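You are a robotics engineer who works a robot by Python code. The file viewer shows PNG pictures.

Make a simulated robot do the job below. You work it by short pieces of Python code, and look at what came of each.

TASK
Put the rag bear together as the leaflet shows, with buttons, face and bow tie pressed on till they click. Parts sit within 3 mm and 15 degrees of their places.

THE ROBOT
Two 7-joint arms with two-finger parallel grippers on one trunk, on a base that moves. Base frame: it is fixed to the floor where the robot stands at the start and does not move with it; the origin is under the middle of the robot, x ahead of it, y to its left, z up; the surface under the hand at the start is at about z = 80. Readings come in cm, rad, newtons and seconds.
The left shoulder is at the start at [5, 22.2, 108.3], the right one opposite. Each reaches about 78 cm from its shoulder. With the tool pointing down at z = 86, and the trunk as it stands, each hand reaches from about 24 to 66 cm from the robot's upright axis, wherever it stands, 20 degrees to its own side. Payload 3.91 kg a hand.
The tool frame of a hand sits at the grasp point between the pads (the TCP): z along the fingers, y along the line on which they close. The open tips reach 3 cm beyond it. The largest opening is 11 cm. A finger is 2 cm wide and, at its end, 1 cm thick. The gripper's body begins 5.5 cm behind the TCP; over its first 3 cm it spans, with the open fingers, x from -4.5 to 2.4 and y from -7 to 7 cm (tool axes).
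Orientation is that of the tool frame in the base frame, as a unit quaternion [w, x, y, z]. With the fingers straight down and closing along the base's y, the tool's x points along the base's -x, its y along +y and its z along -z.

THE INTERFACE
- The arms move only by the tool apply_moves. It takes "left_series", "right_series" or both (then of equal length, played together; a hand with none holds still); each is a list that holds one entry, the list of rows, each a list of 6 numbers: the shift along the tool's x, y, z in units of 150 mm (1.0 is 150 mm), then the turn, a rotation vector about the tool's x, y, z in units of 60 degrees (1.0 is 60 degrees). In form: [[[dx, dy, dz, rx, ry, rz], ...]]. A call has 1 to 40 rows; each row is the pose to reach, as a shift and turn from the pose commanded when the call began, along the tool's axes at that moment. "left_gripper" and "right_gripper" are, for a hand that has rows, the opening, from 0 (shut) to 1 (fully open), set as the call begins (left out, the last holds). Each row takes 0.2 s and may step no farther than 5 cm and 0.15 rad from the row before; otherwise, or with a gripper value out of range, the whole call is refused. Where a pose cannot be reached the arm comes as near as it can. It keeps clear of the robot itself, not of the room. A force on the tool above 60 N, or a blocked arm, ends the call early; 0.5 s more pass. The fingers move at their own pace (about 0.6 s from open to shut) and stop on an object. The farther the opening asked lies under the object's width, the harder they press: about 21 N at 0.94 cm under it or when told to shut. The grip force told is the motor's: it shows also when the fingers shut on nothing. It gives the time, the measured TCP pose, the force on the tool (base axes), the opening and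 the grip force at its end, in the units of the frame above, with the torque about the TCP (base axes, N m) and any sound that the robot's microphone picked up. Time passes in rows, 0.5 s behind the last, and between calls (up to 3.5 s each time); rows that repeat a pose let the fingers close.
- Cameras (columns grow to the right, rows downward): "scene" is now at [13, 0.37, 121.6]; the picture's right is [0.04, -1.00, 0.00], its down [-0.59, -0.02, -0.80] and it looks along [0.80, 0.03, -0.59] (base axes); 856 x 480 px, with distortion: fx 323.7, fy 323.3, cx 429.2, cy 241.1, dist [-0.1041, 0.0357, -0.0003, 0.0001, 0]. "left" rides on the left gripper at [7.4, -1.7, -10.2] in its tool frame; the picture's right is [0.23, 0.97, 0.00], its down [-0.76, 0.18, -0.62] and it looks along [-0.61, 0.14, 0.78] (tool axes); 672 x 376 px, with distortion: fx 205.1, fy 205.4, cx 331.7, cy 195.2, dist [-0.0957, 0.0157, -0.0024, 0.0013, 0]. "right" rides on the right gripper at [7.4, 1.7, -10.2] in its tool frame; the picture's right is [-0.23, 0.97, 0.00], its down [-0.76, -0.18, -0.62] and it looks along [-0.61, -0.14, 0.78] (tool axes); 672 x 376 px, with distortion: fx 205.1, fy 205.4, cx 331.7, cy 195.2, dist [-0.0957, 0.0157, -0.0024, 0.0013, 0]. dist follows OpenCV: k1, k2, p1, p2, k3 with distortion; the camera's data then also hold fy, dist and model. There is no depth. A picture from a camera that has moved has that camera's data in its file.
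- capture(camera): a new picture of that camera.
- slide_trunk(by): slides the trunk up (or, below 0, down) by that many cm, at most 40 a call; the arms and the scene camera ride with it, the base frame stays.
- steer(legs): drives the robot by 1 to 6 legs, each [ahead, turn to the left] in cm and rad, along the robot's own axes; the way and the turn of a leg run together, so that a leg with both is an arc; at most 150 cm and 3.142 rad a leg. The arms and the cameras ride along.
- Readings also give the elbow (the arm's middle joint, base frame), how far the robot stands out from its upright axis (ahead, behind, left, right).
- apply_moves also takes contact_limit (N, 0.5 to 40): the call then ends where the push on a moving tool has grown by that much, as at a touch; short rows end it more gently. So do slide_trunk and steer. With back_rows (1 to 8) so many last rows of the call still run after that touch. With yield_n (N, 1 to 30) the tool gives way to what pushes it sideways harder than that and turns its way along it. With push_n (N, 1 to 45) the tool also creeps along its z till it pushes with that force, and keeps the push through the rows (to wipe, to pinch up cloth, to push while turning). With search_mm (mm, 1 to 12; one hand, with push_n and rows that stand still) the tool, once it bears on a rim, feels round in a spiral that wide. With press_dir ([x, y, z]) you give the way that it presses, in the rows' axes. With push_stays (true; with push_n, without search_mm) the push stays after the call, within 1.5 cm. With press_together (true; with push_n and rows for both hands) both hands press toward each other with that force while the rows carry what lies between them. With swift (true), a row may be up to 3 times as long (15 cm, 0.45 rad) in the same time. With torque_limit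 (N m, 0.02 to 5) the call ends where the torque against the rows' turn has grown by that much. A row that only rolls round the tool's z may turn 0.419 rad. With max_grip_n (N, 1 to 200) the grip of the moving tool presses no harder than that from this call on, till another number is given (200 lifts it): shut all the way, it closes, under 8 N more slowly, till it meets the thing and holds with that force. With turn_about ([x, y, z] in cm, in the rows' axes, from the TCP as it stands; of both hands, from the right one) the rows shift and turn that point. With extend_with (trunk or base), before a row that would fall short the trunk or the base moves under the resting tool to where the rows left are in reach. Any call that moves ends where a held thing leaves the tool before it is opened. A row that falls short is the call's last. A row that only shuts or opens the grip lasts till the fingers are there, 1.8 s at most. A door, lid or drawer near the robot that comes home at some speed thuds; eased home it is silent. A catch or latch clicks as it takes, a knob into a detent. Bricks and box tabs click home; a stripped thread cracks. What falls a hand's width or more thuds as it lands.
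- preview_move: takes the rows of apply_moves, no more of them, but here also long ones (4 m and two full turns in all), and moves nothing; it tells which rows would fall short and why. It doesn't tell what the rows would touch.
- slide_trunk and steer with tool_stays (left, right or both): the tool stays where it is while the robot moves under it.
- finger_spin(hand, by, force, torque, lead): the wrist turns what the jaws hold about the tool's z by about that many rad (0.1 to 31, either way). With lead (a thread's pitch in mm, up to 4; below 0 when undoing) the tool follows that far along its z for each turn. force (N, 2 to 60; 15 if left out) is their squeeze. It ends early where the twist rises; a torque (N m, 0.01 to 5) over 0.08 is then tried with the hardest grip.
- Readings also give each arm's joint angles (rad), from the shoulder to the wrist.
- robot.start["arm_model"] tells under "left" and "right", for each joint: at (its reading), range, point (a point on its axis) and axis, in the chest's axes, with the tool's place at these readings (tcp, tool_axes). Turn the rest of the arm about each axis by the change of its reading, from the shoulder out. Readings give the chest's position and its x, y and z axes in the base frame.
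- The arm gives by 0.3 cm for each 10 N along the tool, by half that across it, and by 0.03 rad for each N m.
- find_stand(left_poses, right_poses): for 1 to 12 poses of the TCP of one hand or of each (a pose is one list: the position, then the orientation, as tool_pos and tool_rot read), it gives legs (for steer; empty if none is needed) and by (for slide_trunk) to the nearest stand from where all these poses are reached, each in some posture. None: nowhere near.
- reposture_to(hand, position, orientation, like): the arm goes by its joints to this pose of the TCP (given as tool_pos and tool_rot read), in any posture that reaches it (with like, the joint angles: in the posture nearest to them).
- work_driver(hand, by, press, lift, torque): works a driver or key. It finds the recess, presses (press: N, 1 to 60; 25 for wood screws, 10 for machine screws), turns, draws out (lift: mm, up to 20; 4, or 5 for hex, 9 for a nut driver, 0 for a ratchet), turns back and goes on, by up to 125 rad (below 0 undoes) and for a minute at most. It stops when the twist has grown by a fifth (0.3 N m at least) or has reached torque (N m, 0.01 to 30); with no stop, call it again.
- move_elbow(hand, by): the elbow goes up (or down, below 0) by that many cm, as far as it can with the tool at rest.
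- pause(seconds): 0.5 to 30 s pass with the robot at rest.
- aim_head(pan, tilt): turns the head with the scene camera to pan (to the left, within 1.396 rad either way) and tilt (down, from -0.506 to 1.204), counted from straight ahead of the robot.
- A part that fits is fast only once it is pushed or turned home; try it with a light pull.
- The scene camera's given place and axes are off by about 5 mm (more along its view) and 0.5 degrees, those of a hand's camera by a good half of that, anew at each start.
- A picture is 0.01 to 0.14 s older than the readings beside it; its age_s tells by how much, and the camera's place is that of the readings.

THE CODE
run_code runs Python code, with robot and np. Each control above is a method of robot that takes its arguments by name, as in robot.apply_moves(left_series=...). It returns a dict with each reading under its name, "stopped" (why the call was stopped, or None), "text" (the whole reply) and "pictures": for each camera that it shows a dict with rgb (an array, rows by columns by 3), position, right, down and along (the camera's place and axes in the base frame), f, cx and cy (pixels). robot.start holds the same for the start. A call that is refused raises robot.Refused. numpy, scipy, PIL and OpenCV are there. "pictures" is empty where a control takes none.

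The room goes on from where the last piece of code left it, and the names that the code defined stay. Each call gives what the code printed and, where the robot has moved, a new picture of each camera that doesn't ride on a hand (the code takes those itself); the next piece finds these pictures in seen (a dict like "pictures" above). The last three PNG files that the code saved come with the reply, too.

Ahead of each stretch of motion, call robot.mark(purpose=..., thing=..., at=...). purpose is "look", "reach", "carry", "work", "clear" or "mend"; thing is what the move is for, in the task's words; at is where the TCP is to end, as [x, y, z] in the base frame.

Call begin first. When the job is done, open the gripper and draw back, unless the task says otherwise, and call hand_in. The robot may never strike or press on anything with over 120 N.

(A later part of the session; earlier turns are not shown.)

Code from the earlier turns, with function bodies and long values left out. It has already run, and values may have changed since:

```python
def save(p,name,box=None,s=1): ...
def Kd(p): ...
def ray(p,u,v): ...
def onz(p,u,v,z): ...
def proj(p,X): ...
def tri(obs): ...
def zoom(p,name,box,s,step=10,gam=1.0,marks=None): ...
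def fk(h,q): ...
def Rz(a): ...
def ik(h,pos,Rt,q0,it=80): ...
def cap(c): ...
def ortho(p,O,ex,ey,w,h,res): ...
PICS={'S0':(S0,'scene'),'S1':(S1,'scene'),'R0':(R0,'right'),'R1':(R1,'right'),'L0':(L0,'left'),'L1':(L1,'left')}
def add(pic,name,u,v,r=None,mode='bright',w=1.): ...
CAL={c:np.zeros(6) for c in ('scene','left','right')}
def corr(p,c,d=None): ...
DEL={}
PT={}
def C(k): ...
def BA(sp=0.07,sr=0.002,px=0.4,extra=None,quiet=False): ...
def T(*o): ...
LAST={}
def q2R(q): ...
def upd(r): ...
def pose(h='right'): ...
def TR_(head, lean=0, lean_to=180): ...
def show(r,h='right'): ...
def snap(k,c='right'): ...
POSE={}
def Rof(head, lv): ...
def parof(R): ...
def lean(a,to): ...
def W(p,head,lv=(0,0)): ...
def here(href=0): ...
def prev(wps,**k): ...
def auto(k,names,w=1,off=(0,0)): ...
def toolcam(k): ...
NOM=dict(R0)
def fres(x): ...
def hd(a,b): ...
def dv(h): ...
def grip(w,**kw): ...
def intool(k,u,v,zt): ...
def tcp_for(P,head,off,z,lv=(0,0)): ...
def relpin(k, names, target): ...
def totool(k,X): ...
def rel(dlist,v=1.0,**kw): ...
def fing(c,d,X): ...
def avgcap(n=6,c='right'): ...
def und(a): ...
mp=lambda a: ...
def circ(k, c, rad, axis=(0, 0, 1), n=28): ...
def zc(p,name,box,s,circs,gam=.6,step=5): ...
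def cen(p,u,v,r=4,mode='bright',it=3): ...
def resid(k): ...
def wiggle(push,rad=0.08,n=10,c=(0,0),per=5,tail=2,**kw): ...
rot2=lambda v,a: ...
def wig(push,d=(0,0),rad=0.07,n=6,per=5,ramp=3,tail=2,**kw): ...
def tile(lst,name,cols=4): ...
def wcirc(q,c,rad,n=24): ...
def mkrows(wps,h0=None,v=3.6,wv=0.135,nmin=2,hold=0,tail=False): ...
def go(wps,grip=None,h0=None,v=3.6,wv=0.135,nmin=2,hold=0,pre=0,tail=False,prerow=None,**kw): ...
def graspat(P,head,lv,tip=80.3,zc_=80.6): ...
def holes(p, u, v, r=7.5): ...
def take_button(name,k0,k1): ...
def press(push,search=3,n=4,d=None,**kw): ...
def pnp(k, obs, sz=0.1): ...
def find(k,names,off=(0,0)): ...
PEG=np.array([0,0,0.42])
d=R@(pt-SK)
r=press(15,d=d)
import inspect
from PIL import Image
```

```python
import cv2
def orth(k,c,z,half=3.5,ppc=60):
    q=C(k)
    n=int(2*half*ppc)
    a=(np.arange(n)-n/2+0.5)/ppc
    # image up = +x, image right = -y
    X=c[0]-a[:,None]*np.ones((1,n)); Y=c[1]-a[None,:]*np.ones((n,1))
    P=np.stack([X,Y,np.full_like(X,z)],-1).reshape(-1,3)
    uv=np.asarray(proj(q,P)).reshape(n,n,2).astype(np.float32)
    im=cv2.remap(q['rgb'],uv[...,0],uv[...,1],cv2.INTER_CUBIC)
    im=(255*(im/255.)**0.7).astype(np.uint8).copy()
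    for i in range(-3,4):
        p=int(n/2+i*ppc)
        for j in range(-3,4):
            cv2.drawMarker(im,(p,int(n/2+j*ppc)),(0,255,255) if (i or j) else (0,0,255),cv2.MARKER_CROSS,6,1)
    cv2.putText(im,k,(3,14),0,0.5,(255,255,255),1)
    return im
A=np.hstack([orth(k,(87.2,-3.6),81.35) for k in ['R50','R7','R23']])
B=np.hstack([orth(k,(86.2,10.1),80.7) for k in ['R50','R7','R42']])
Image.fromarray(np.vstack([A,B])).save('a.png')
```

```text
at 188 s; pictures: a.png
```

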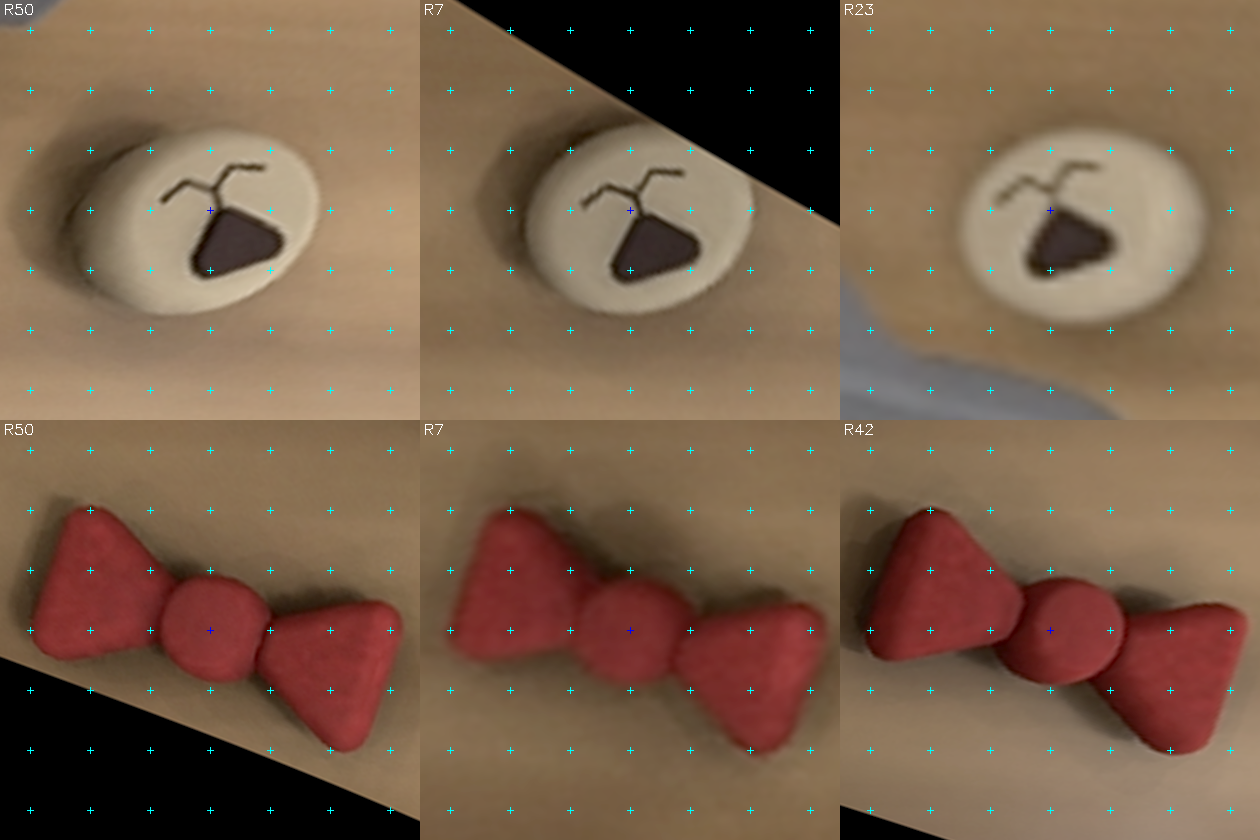

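```python
p0=pose()[0]
wps=[W(p0+[0,0,3.0],185), W([76,-3,95],172), W([82,-14,97],152,lean(5,150))]
print(prev(wps))
```

```text
10 rows: every row is in reach
None
at 188 s; pictures: scene
```

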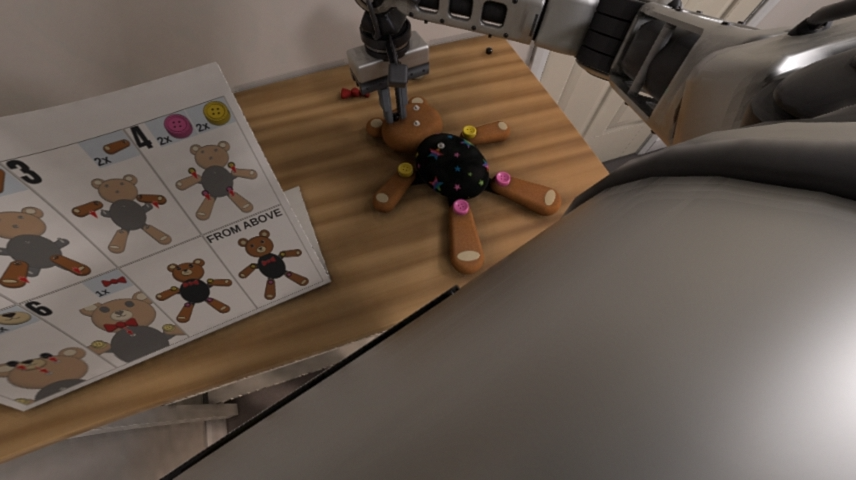

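```python
robot.mark(purpose='reach',thing='second eye',at=[89.0,-22.1,83.4])
r=go(wps,grip=3.2,pre=2)
snap('R64')
H=LAST['robot x, y, heading'][2] if 'robot x, y, heading' in LAST else 0.221
print(H)
r=robot.steer(legs=[[0,float(np.radians(46)-H)]],tool_stays='right'); upd(r); show(r)
snap('R65')
for k in ['R64','R65']:
    Image.fromarray(C(k)['rgb']).resize((1344,752),Image.LANCZOS).save(k+'.png')
```

```text
t 191.2 stop None | pos [ 82.07 -13.99  97.03] head 152.1 z [ 0.075 -0.039 -0.996] F [0.3, 0.9, -0.5] w 3.21 gf 0.0
   q [1.323, 0.873, -1.065, 0.997, -1.939, 1.682, -2.382] elb [52.7, -19.02, 111.49] base [18.61, 18.35, 0.221] chest [18.67, 18.2, 115.71]
   >> right joints allow a turn about the tool's z of: [5.585, -0.524]
   >> stops so far: 1
   off aim [0.07 0.01 0.03]
0.221
t 196.9 stop None | pos [ 82.54 -12.65  97.01] head 153.1 z [ 0.079 -0.039 -0.996] F [0.5, 0.1, -0.2] w 3.21 gf 0.0
   q [0.956, 1.976, -1.264, 1.442, -1.368, 1.278, -2.367] elb [53.58, -18.05, 121.97] base [18.86, 18.2, 0.82] chest [18.67, 18.21, 115.71]
   >> stops so far: 1
at 197 s; pictures: scene, R64.png, R65.png
```

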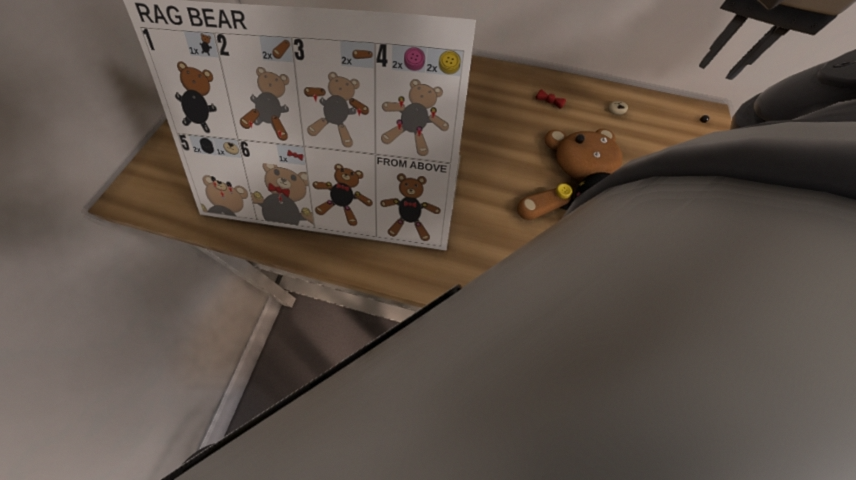

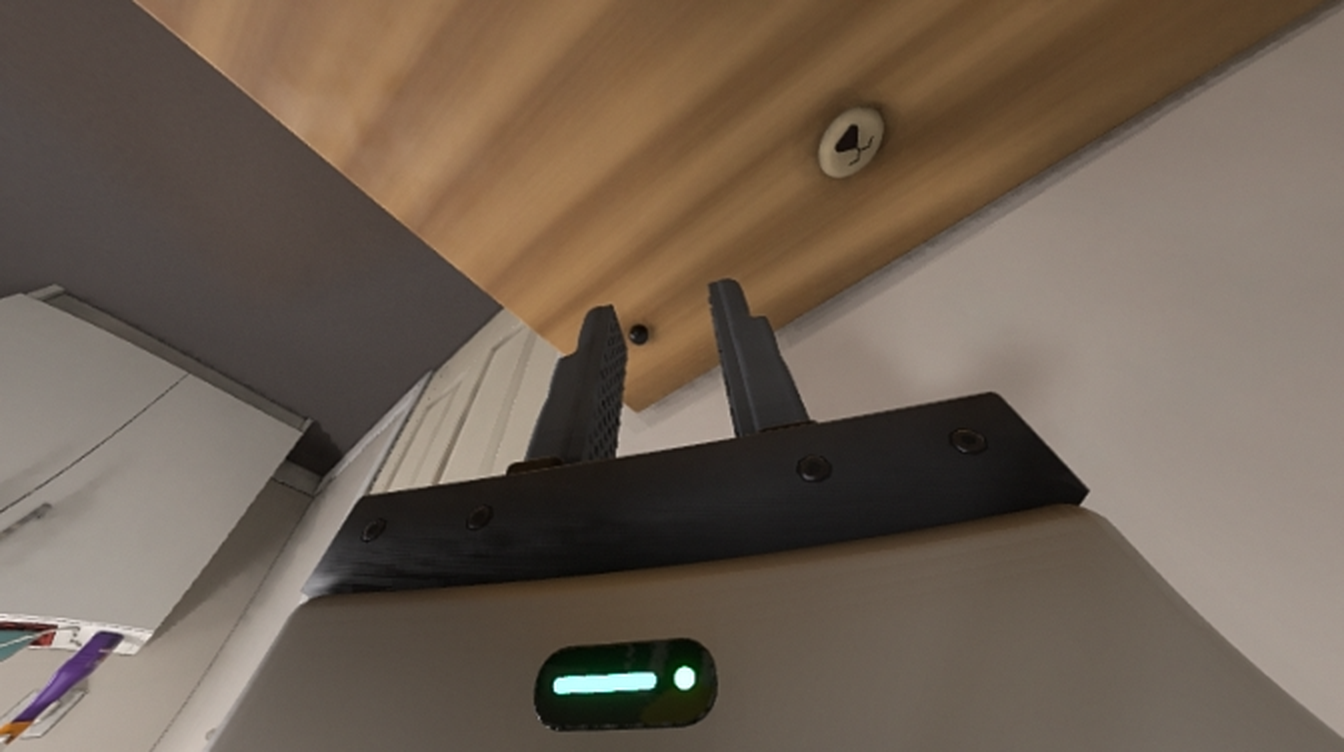

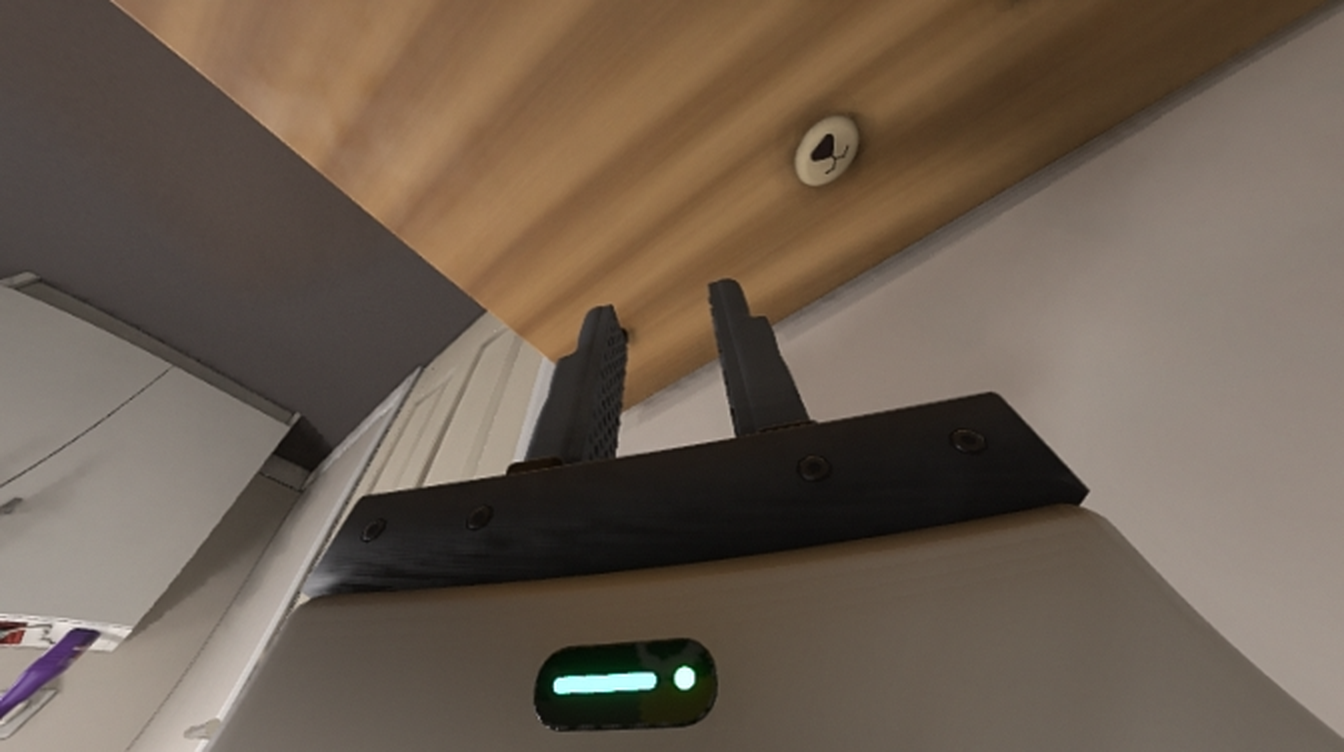

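```python
for k in ['R64','R65','R50']:
    print(k,proj(C(k),PT['eye2']),proj(C(k),PT['nosetri']))
print(onz(C('R64'),639.3/2-0.25,334.5/2-0.25,80.38), onz(C('R50'),216/2-0.25,468/2-0.25,80.38))
E=PT['eye2'][:2]
for L in [0,3,5,7,9]:
    g=graspat(np.r_[E,80],150,lean(L,150))
    print(L,g)
    try:
        prev([W(np.array(g[:3])+[0,0,4],150,lean(L,150)),W(g[:3],150,lean(L,150))])
    except Exception as e: print(e)
```

```text
R64 [[320.10875788 166.06264103]] [[424.55700564  68.5974879 ]]
R65 [[309.51995298 167.8493843 ]] [[411.89392841  73.86481401]]
R50 [[107.77189307 233.38211883]] [[203.43560975 154.32692601]]
[ 89.08028486 -22.28513642  80.38      ] [ 89.06763148 -22.07797681  80.38      ]
0 [ 89.04827003 -22.10536866  83.35      ]
8 rows: right hand would fall short: row 6, 7, 8 (row 6: joint 7 at its end (1 is at the shoulder); short by 2.9 cm and 0.0 rad; the last pose is in reach with the trunk moved by -10.0 cm; with extend_with the robot looks for a place from which the rows are in reach)
3 [ 88.92362829 -22.03340672  83.34623122]
8 rows: every row is in reach
5 [ 88.84070254 -21.98552951  83.33953542]
8 rows: every row is in reach
7 [ 88.75802968 -21.93779831  83.32950192]
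8 rows: every row is in reach
9 [ 88.67571042 -21.89027127  83.31614294]
8 rows: every row is in reach
at 197 s; pictures: scene
```

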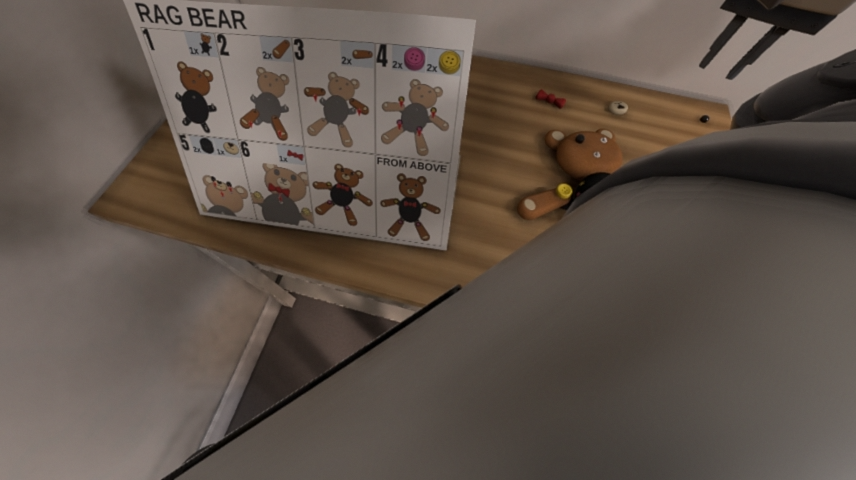

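```python
hE=145; lvE=lean(7,145)
g=np.array(graspat(np.r_[89.06,-22.15,80],hE,lvE)[:3]); g[2]=83.5
wps=[W(g+[-0.6,0.5,4.5],hE,lvE),W(g,hE,lvE)]
prev(wps,tail=True)
robot.mark(purpose='reach',thing='second eye',at=[float(x) for x in g])
r=go(wps,tail=True)
snap('R66')
Image.fromarray(C('R66')['rgb']).resize((1344,752),Image.LANCZOS).save('a.png')
```

```text
10 rows: every row is in reach
t 199.2 stop None | pos [ 88.94 -21.93  83.5 ] head 145.2 z [ 0.102 -0.07  -0.992] F [1.2, -0.9, -0.6] w 3.21 gf 0.1
   q [0.82, 1.511, -1.621, 0.557, -0.913, 1.026, -2.806] elb [61.74, -11.4, 112.99] base [18.86, 18.2, 0.82] chest [18.67, 18.21, 115.71]
   >> right joints allow a turn about the tool's z of: [5.76, -0.175]
   >> stops so far: 1
   off aim [0.15 0.03 0.  ]
at 199 s; pictures: scene, a.png
```

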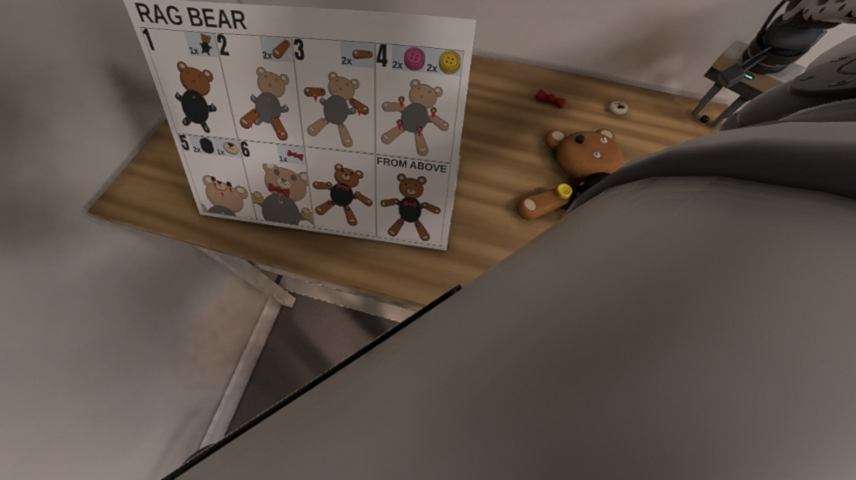

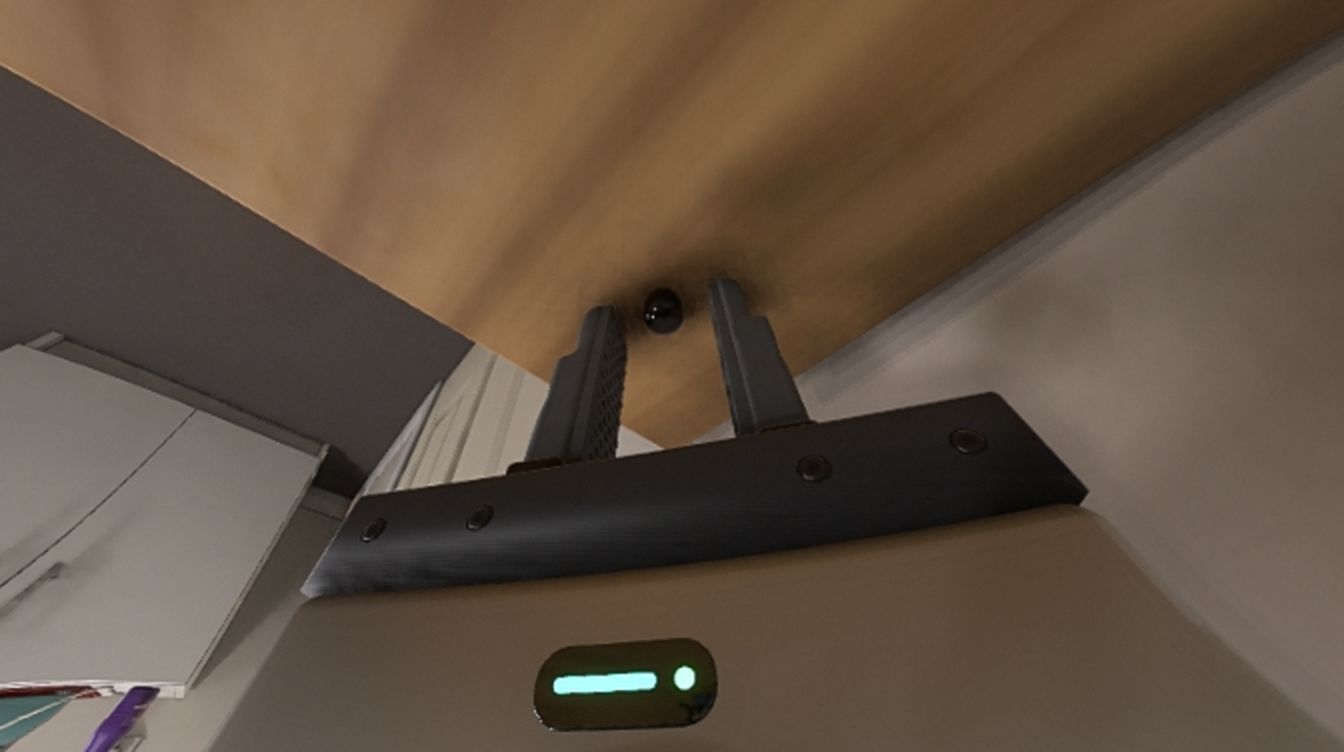

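```python
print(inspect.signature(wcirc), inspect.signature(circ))
q=C('R66')
def drawc(k,box,s,circs,name,gam=0.6):
    q=C(k); x0,y0,x1,y1=box
    im=cv2.resize(q['rgb'][y0:y1,x0:x1],None,fx=s,fy=s,interpolation=cv2.INTER_CUBIC)
    im=(255*(im/255.)**gam).astype(np.uint8).copy()
    for P,col in circs:
        uv=np.asarray(proj(q,P)).reshape(-1,2)
        for u,v in uv:
            cv2.circle(im,(int((u-x0+0.5)*s),int((v-y0+0.5)*s)),1,col,-1)
    Image.fromarray(im).save(name); return im
def hc(c,r,n=48,b=None,h=0):
    a=np.linspace(0,2*np.pi,n,endpoint=False); b=r if b is None else b
    e1=np.array([np.cos(np.radians(h)),np.sin(np.radians(h)),0]); e2=np.array([-e1[1],e1[0],0])
    return np.asarray(c)+r*np.cos(a)[:,None]*e1+b*np.sin(a)[:,None]*e2
Pe=onz(q,331.3,155.3,80.36); print(Pe, totool('R66',Pe))
_=drawc('R66',(295,125,375,185),14,[(hc([Pe[0],Pe[1],80.0],0.7),(0,255,0)),(hc([Pe[0],Pe[1],80.45],0.72),(255,255,0))],'a.png')
```

```text
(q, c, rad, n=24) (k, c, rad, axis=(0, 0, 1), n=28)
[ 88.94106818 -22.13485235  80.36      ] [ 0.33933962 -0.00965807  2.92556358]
at 199 s; pictures: a.png
```

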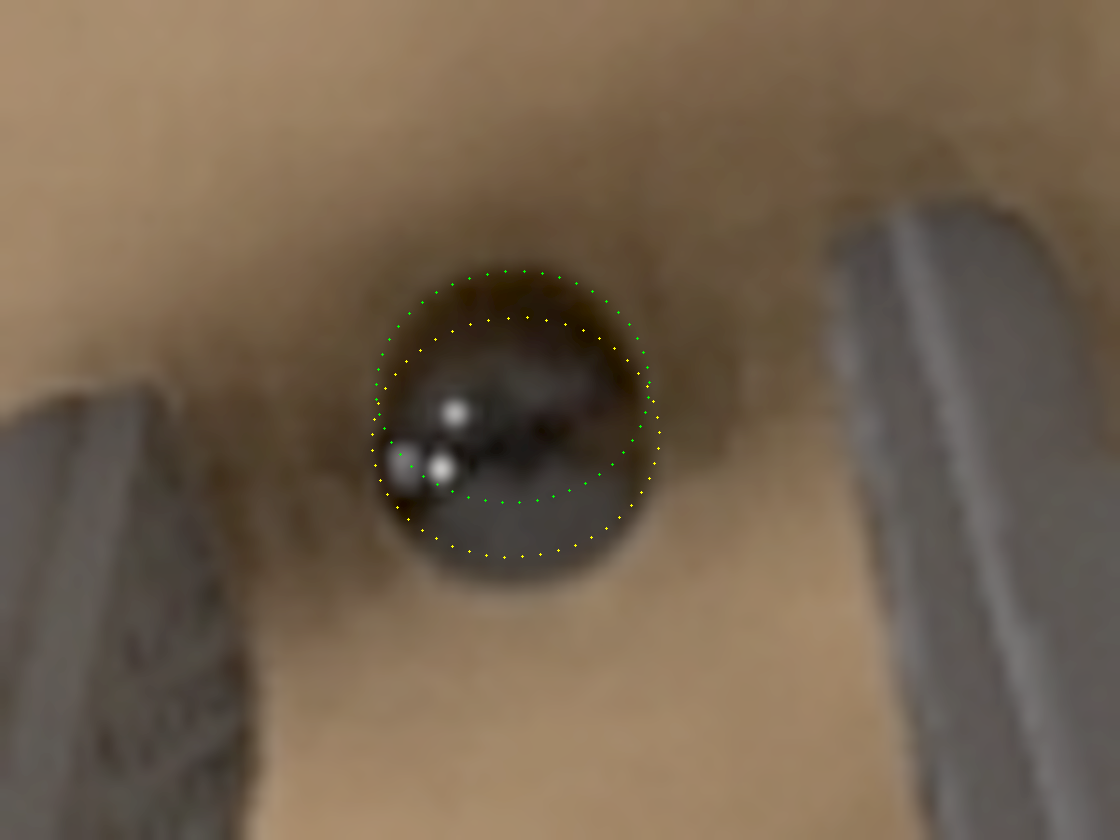

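```python
print(POSE['R66']); print(pose()); print(q['position'], PICS['R66'][0]['position'], PICS['R66'][1])
r=robot.capture(camera='right'); print(r['text'][:600])
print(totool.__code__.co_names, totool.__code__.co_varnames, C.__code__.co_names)
```

```text
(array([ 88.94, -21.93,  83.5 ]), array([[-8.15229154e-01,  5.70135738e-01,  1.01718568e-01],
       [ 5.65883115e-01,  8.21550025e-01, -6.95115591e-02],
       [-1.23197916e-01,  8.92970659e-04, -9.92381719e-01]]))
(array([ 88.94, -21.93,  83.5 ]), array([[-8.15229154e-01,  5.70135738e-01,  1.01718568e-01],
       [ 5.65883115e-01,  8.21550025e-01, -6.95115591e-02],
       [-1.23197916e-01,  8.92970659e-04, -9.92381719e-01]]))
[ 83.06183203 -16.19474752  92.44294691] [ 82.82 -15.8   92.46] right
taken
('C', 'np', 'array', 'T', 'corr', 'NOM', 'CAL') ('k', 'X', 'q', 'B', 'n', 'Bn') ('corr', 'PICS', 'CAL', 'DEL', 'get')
at 199 s; pictures: none, as the robot has not moved
```

```python
r=grip(0)
snap('R67')
q=C('R67')
Pe=onz(q,331.3,155.3,80.36); print(Pe, totool('R67',Pe))
_=drawc('R67',(295,125,375,185),14,[(hc([Pe[0],Pe[1],80.0],0.7),(0,255,0)),(hc([Pe[0],Pe[1],80.45],0.72),(255,255,0))],'a.png')
```

```text
t 199.8 stop None | pos [ 88.94 -21.95  83.51] head 145.2 z [ 0.102 -0.07  -0.992] F [-0.4, 0.4, 0.2] w 1.38 gf 20.5
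   q [0.82, 1.511, -1.621, 0.557, -0.913, 1.026, -2.806] elb [61.81, -11.38, 113.04] base [18.86, 18.2, 0.82] chest [18.67, 18.21, 115.71]
   >> right joints allow a turn about the tool's z of: [5.76, -0.175]
   >> stops so far: 1
[ 88.94501777 -22.15142982  80.36      ] [ 0.33734945 -0.0101145   2.92946334]
at 200 s; pictures: scene, a.png
```

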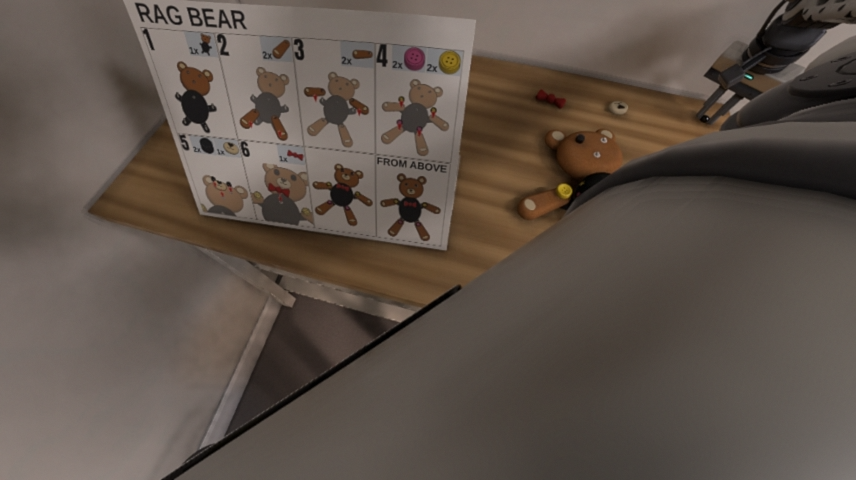

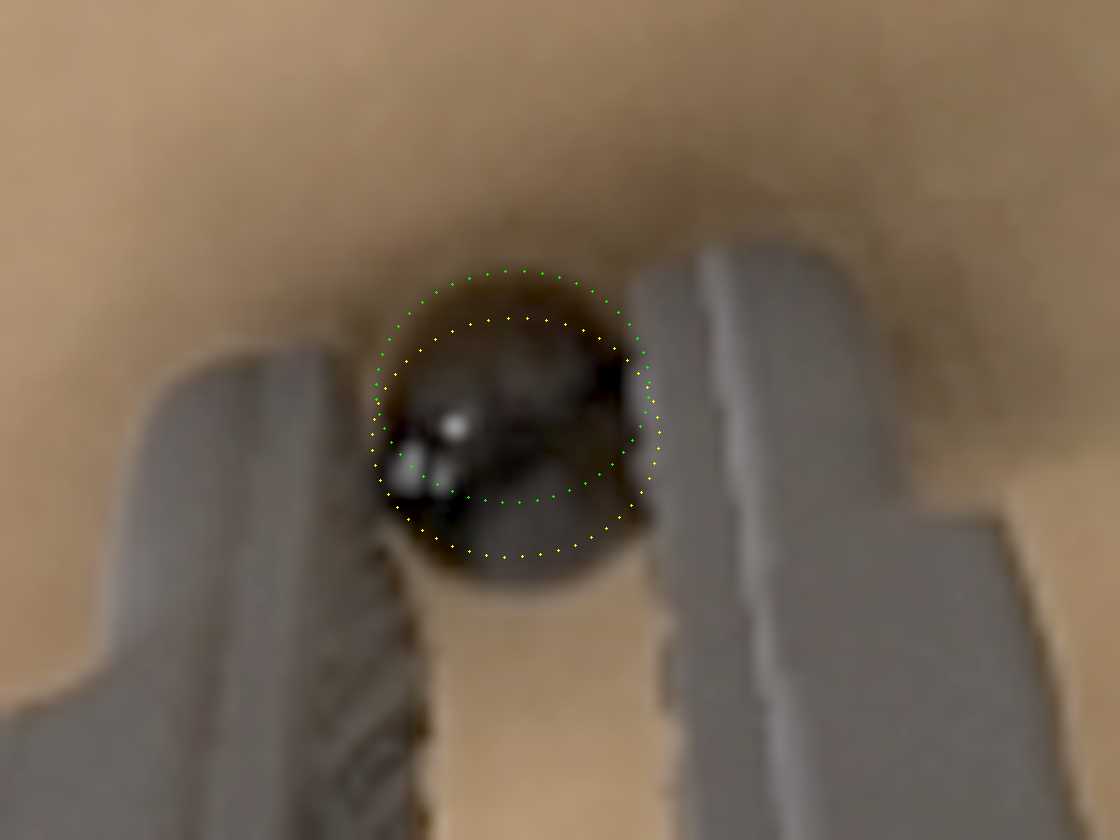

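```python
print(NOM, CAL)
for k in ['R50','R58','R59','R60','R61','R62','R63','R64','R65','R66','R67']:
    if k in POSE:
        p,R=POSE[k]; raw=PICS[k][0]
        print(k, np.round(R.T@(np.array(raw['position'])-p),2), np.round(R.T@np.array(raw['along']),3), np.round(R.T@(C(k)['position']-p),2), np.round(DEL.get(k,np.zeros(6)),3), np.round(totool(k,p),2))
```

```text
{'position': array([  7.4 ,   1.7 , -10.16]), 'right': array([-2.285e-01,  9.736e-01,  2.000e-04]), 'down': array([-0.7622, -0.1788, -0.6222]), 'along': array([-0.6057, -0.1423,  0.7828]), 'f': 205.1, 'cx': 331.7, 'cy': 195.2, 'fy': 205.4, 'dist': array([-0.0957,  0.0157, -0.0024,  0.0013,  0.    ]), 'model': 'radial', 'age_s': 0.082, 'rgb': array([[[ 77,  70,  68],
        [ 76,  69,  68],
        [ 75,  69,  68],
        ...,
        [ 45,  44,  43],
        [ 40,  39,  40],
        [ 41,  41,  41]],

       [[ 75,  69,  67],
        [ 76,  69,  68],
        [ 77,  70,  68],
        ...,
        [ 42,  42,  41],
        [ 42,  42,  42],
        [ 43,  43,  44]],

       [[ 78,  71,  69],
        [ 76,  69,  68],
        [ 76,  69,  68],
        ...,
        [ 44,  45,  45],
        [ 45,  46,  47],
        [ 44,  44,  46]],

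       ...,

       [[212, 202, 191],
        [212, 202, 191],
        [212, 202, 192],
        ...,
        [112, 106,  98],
        [109, 103,  96],
        [110, 104,  97]],

       [[212, 202, 192],
        [213, 203, 193],
        [213, 203, 193],
        ...,
        [111, 105,  98],
        [111, 105,  98],
        [110, 104,  97]],

       [[213, 204, 195],
        [213, 204, 193],
        [213, 204, 194],
        ...,
        [113, 106, 100],
        [112, 104,  99],
        [112, 105,  99]]], shape=(376, 672, 3), dtype=uint8)} {'scene': array([ 0.21391375, -0.17130173, -0.17373297,  0.00282768, -0.00058354,
       -0.00060431]), 'left': array([-0.21618713, -0.03403441, -0.18274002,  0.00023982, -0.00224233,
       -0.00363745]), 'right': array([-0.08574997,  0.30863904,  0.33464613, -0.00305529,  0.00374787,
        0.00426828])}
R50 [  7.32   1.57 -10.05] [-0.607 -0.141  0.782] [ 6.88  1.3  -9.93] [ 0.001 -0.083 -0.051  0.002  0.001  0.001] [ 0.11  0.17 -0.15]
R58 [  7.3    1.74 -10.17] [-0.606 -0.142  0.782] [  6.84   1.47 -10.12] [-0.08   0.032  0.018 -0.     0.001 -0.004] [0.15 0.07 0.04]
R59 [  7.32   1.82 -10.04] [-0.607 -0.14   0.782] [ 6.9   1.64 -9.98] [0. 0. 0. 0. 0. 0.] [ 0.09 -0.15 -0.11]
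R60 [  7.11   1.67 -10.09] [-0.607 -0.141  0.782] [  6.69   1.49 -10.02] [0. 0. 0. 0. 0. 0.] [ 0.31  0.01 -0.06]
R61 [  7.3    1.69 -10.1 ] [-0.608 -0.141  0.781] [  6.88   1.51 -10.03] [0. 0. 0. 0. 0. 0.] [ 0.13 -0.01 -0.04]
R62 [  7.44   1.68 -10.06] [-0.607 -0.142  0.782] [  7.05   1.52 -10.  ] [-0.032  0.026  0.007  0.001 -0.001 -0.013] [-0.06  0.08 -0.08]
R63 [  7.4    1.55 -10.15] [-0.607 -0.141  0.782] [  6.98   1.37 -10.08] [0. 0. 0. 0. 0. 0.] [ 0.02  0.13 -0.01]
R64 [  7.36   1.66 -10.09] [-0.607 -0.144  0.782] [  6.94   1.47 -10.02] [0. 0. 0. 0. 0. 0.] [ 0.05  0.07 -0.06]
R65 [ 7.31  1.69 -9.99] [-0.609 -0.142  0.78 ] [ 6.89  1.51 -9.92] [0. 0. 0. 0. 0. 0.] [ 0.13  0.01 -0.14]
R66 [ 7.35  1.55 -9.94] [-0.607 -0.143  0.782] [ 6.94  1.37 -9.87] [0. 0. 0. 0. 0. 0.] [ 0.06  0.16 -0.2 ]
R67 [ 7.36  1.56 -9.93] [-0.607 -0.143  0.781] [ 6.94  1.38 -9.86] [0. 0. 0. 0. 0. 0.] [ 0.06  0.15 -0.21]
at 200 s; pictures: none, as the robot has not moved
```

```python
SK=np.array([0.37,-0.01,3.29])
print(totool('R67',[Pe[0],Pe[1],80.0]))
hP=165; lvP=lean(7,hP)
t=PT['studER']+PEG+[0,0,0.75]-Rof(hP,lvP)@SK
p0=pose()[0]
wps=[W(p0+[-0.8,0.6,4.0],hE,lvE),W([80,-9,91.5],155,lean(7,155)),W(t+[0.4,-0.5,2.0],hP,lvP),W(t,hP,lvP)]
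prev(wps,tail=True)
robot.mark(purpose='carry',thing='second eye',at=[float(x) for x in t])
r=go(wps,tail=True)
snap('R68')
Image.fromarray(C('R68')['rgb']).resize((1344,752),Image.LANCZOS).save('a.png')
for n in ['sb','sp','sg','sG','sP','st','sm','sy','sq','studN','studB','studEL','studER']:
    print(n,np.round(proj(C('R68'),PT[n]),1))
```

```text
[ 0.38249255 -0.01000855  3.28662169]
14 rows: every row is in reach
t 203.0 stop None | pos [72.95  1.24 88.4 ] head 165.1 z [ 0.118 -0.036 -0.992] F [0.2, -0.2, 0.7] w 1.38 gf 21.1
   q [0.862, 1.932, -1.368, 2.047, -1.709, 1.012, -1.848] elb [55.01, -17.36, 121.73] base [18.86, 18.2, 0.82] chest [18.67, 18.21, 115.76]
   >> right joints allow a turn about the tool's z of: [4.887, -1.047]
   >> stops so far: 1
   off aim [-0.1  -0.05 -0.26]
sb [[ -99.4 -486.6]]
sp [[140.4 -68.9]]
sg [[ -871.5 -1392.8]]
sG [[-2248.3 -2906.8]]
sP [[-4434.8 -8611.7]]
st [[210.9  46.6]]
sm [[255.3  61.5]]
sy [[302.4 -51.5]]
sq [[ 284.6 -140.1]]
studN [[321.6  90.2]]
studB [[220.7 -11.3]]
studEL [[381.2 102.5]]
studER [[330.1 144.9]]
at 203 s; pictures: scene, a.png
```

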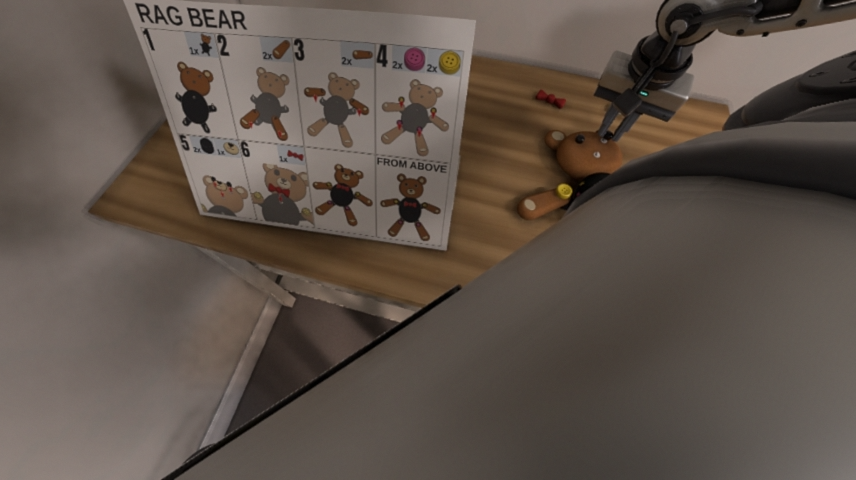

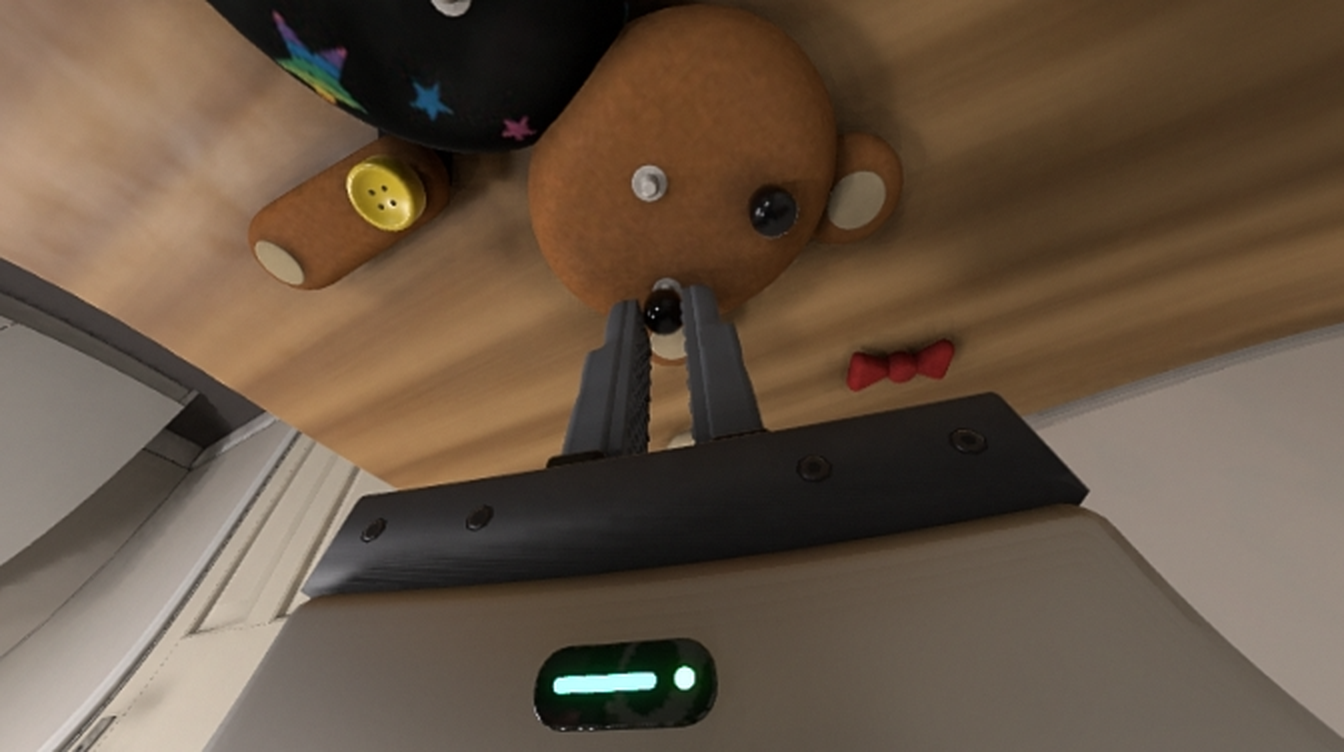

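```python
o=find('R68',['st','sm'],off=(3.5,3)); print(o)
q=C('R68')
_=drawc('R68',(300,70,400,175),10,[(hc(PT['studN'],0.55),(0,255,0)),(hc(PT['studER'],0.55),(0,255,0)),(hc(PT['studEL']+[0,0,0.4],0.72),(0,255,0))],'a.png',gam=0.8)
g=q['rgb'].astype(float); m=(g[...,2]>0.8*g[...,0])&(g.sum(-1)>250)
ys,xs=np.nonzero(m[78:106,310:340]); print(xs.mean()+310,ys.mean()+78,len(xs), xs.min()+310,xs.max()+310,ys.min()+78,ys.max()+78)
```

```text
[('st', np.float64(214.1381898911602), np.float64(50.05429157354784), 1.0), ('sm', np.float64(258.10359760159895), np.float64(63.740839440373094), 1.0)]
323.48704663212436 91.03626943005182 193 316 331 83 99
at 203 s; pictures: a.png
```

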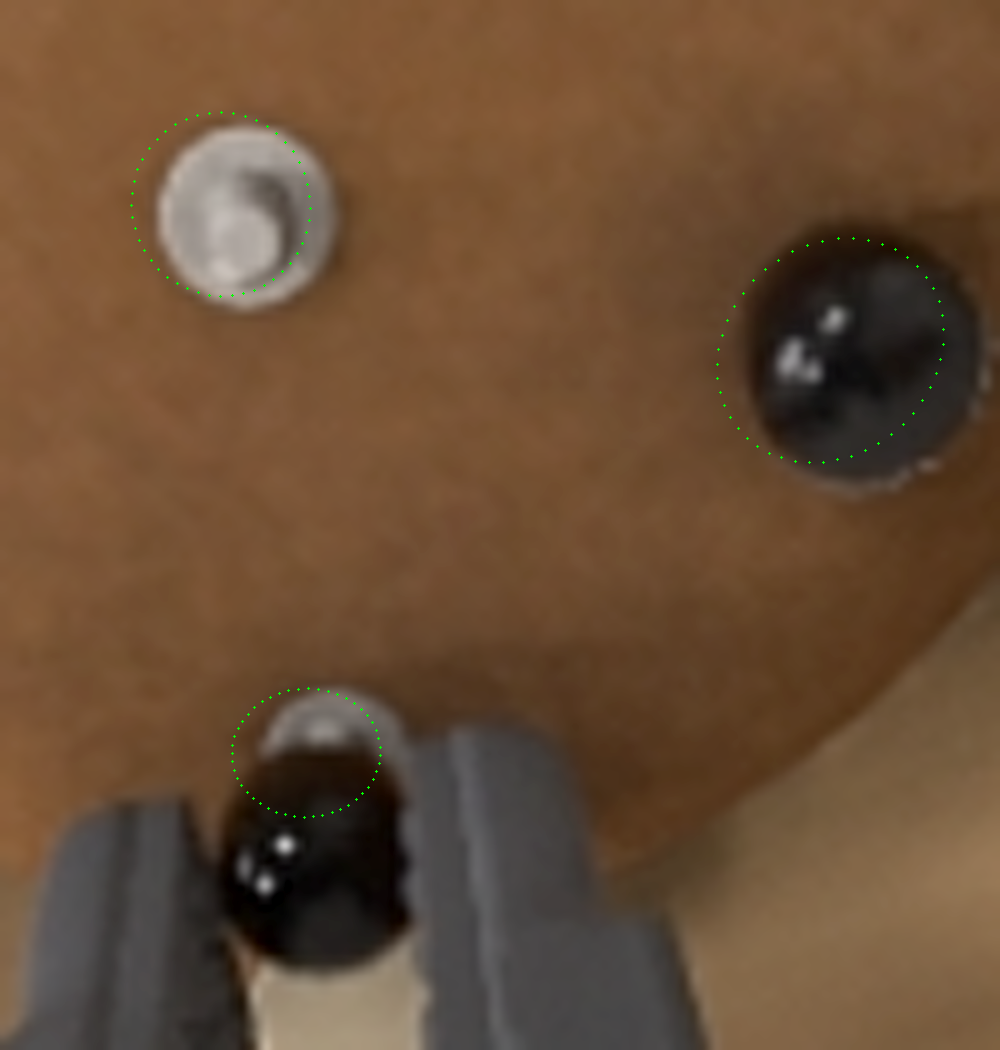

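```python
obs=o+[('studN',324.1,91.2,1.0),('studER',333.1,144.8,1.0)]
print(pnp('R68',obs))
for n,u,v,w in obs: print(n,np.round(proj(C('R68'),PT[n])-[u,v],2))
p,R=pose()
tt=totool('R68',PT['studER']+PEG); d=R@(tt-SK); print(tt,d)
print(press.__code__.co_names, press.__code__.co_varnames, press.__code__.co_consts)
```

```text
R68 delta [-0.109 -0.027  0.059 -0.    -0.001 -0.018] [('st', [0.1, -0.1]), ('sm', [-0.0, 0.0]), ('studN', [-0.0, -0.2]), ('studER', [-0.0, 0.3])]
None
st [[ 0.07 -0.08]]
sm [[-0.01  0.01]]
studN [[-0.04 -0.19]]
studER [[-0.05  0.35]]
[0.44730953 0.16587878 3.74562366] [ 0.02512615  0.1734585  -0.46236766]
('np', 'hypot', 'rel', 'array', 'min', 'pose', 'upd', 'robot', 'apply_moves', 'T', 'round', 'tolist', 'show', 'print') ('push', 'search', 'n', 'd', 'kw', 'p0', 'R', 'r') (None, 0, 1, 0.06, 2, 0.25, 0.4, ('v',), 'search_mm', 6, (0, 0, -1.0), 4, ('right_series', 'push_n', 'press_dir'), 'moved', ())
at 203 s; pictures: none, as the robot has not moved
```

```python
robot.mark(purpose='work',thing='second eye',at=[72.97,1.41,87.55])
r=press(15,d=d)
snap('R69')
Image.fromarray(C('R69')['rgb']).resize((1344,752),Image.LANCZOS).save('a.png')
```

```text
t 203.7 stop None | pos [73.09  1.65 88.43] head 165.1 z [ 0.118 -0.036 -0.992] F [-0.3, -0.5, -0.1] w 1.38 gf 21.1
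   q [0.862, 1.927, -1.365, 2.047, -1.71, 1.016, -1.843] elb [55.02, -17.43, 121.54] base [18.86, 18.2, 0.82] chest [18.66, 18.21, 115.76]
   >> right joints allow a turn about the tool's z of: [4.887, -1.047]
   >> stops so far: 1
   off aim [0.11 0.24 0.24]
t 205.7 stop stopped in row 4 (right hand): it sank and bears again, or is held from two sides; the commanded pose is now the measured one | pos [72.98  1.53 87.66] head 165.0 z [ 0.124 -0.036 -0.992] F [-2.2, -0.1, 3.3] w 1.38 gf 20.8
   q [0.848, 1.913, -1.377, 2.042, -1.735, 0.993, -1.826] elb [55.59, -17.27, 121.39] base [18.85, 18.2, 0.82] chest [18.64, 18.25, 115.71]
   >> right joints allow a turn about the tool's z of: [4.712, -1.047]
   >> the right tool went since the first touch: [-0.03, 0.01, 0.01]
   >> heard: snap
   >> stops so far: 1
   >> stopped in row 4 (right hand): it sank and bears again, or is held from two sides; the commanded pose is now the measured one
moved [-0.11 -0.12 -0.77]
at 206 s; pictures: scene, a.png
```

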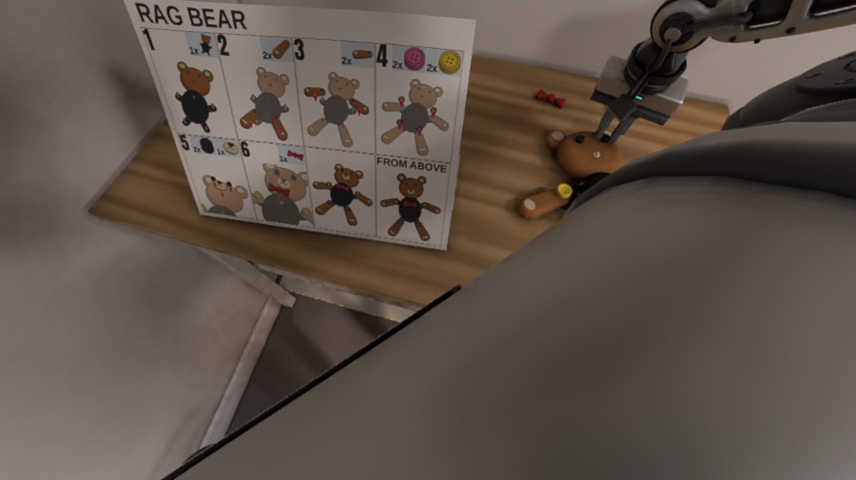

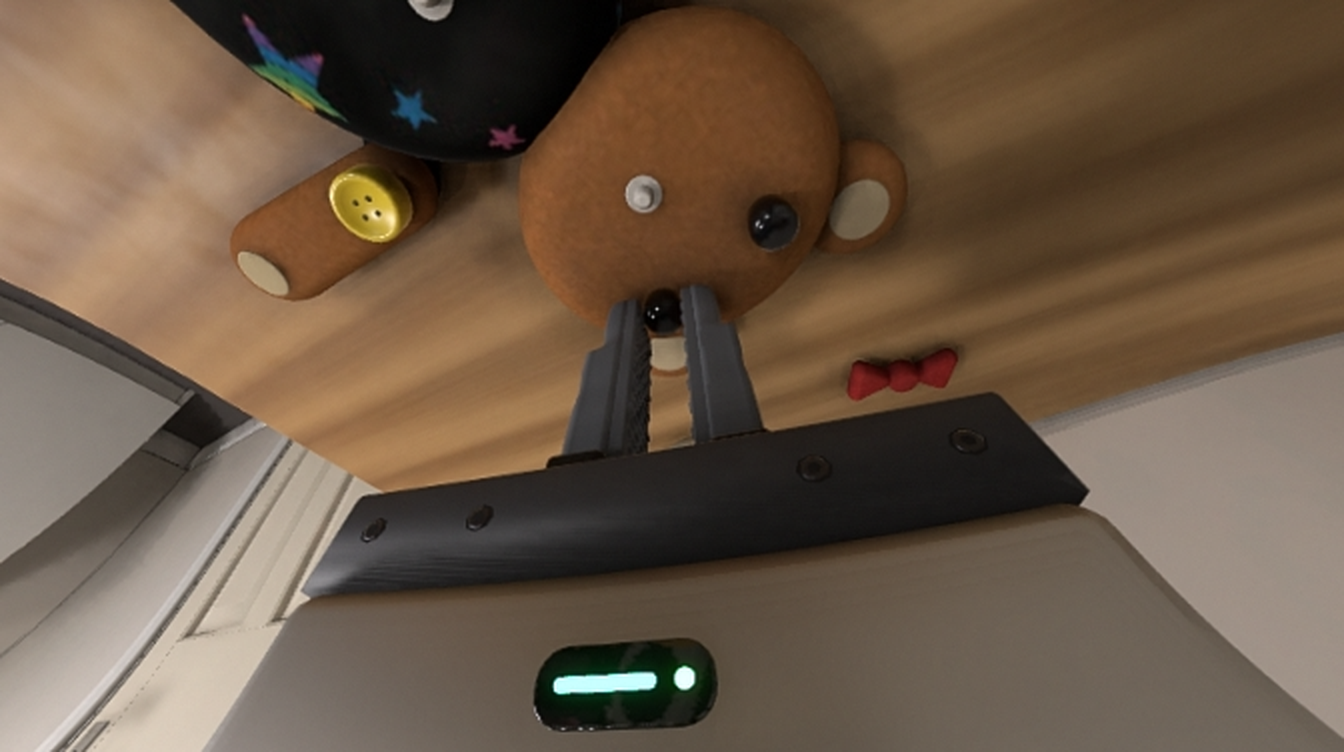

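```python
p0=pose()[0]
hM=108.5
g=np.array([87.07,-3.78,83.45])
wps=[W(p0+[0,0,3.0],165,lean(7,165)),W([80,-1.5,91.5],135,lean(3,150)),W(g+[-0.5,0.1,4.0],hM),W(g,hM)]
prev(wps,tail=True)
t=PT['studN']+PEG+[0,0,0.75+3.4]
prev(wps+[W(g+[0,0,5],hM-10),W([78,0,92],20),W(t+[0,0,2],-70),W(t,-75),W(t-[0,0,1],-75)])
```

```text
14 rows: every row is in reach
36 rows: every row is in reach
at 206 s; pictures: scene
```

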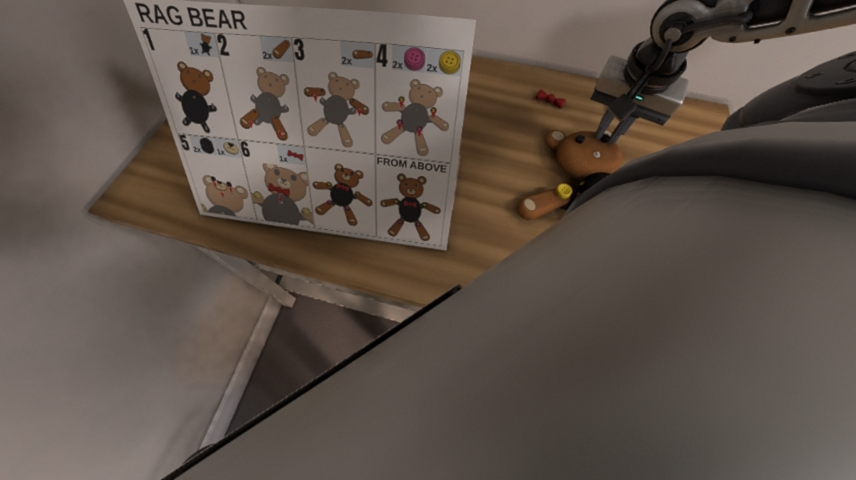

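```python
robot.mark(purpose='reach',thing='muzzle',at=[float(x) for x in g])
r=go(wps,grip=4.5,pre=2,tail=True)
snap('R70')
Image.fromarray(C('R70')['rgb']).resize((1344,752),Image.LANCZOS).save('a.png')
Image.fromarray(np.hstack([orth('R70',(87.07,-3.78),z,half=3.5,ppc=80) for z in (80.0,81.35)])).save('b.png')
print(totool('R70',[87.07,-3.78,80]))
```

```text
t 209.6 stop None | pos [87.13 -3.85 83.27] head 108.6 z [ 0.003  0.    -1.   ] F [-0.3, -0.1, 0.6] w 4.47 gf 0.0
   q [0.787, 1.527, -1.248, 1.117, -1.386, 1.143, -1.532] elb [61.74, -11.71, 114.13] base [18.86, 18.2, 0.82] chest [18.69, 18.24, 115.74]
   >> right joints allow a turn about the tool's z of: [4.538, -1.396]
   >> stops so far: 1
   off aim [ 0.06 -0.07 -0.18]
[ 0.22620882 -0.13121137  3.28405761]
at 210 s; pictures: scene, a.png, b.png
```

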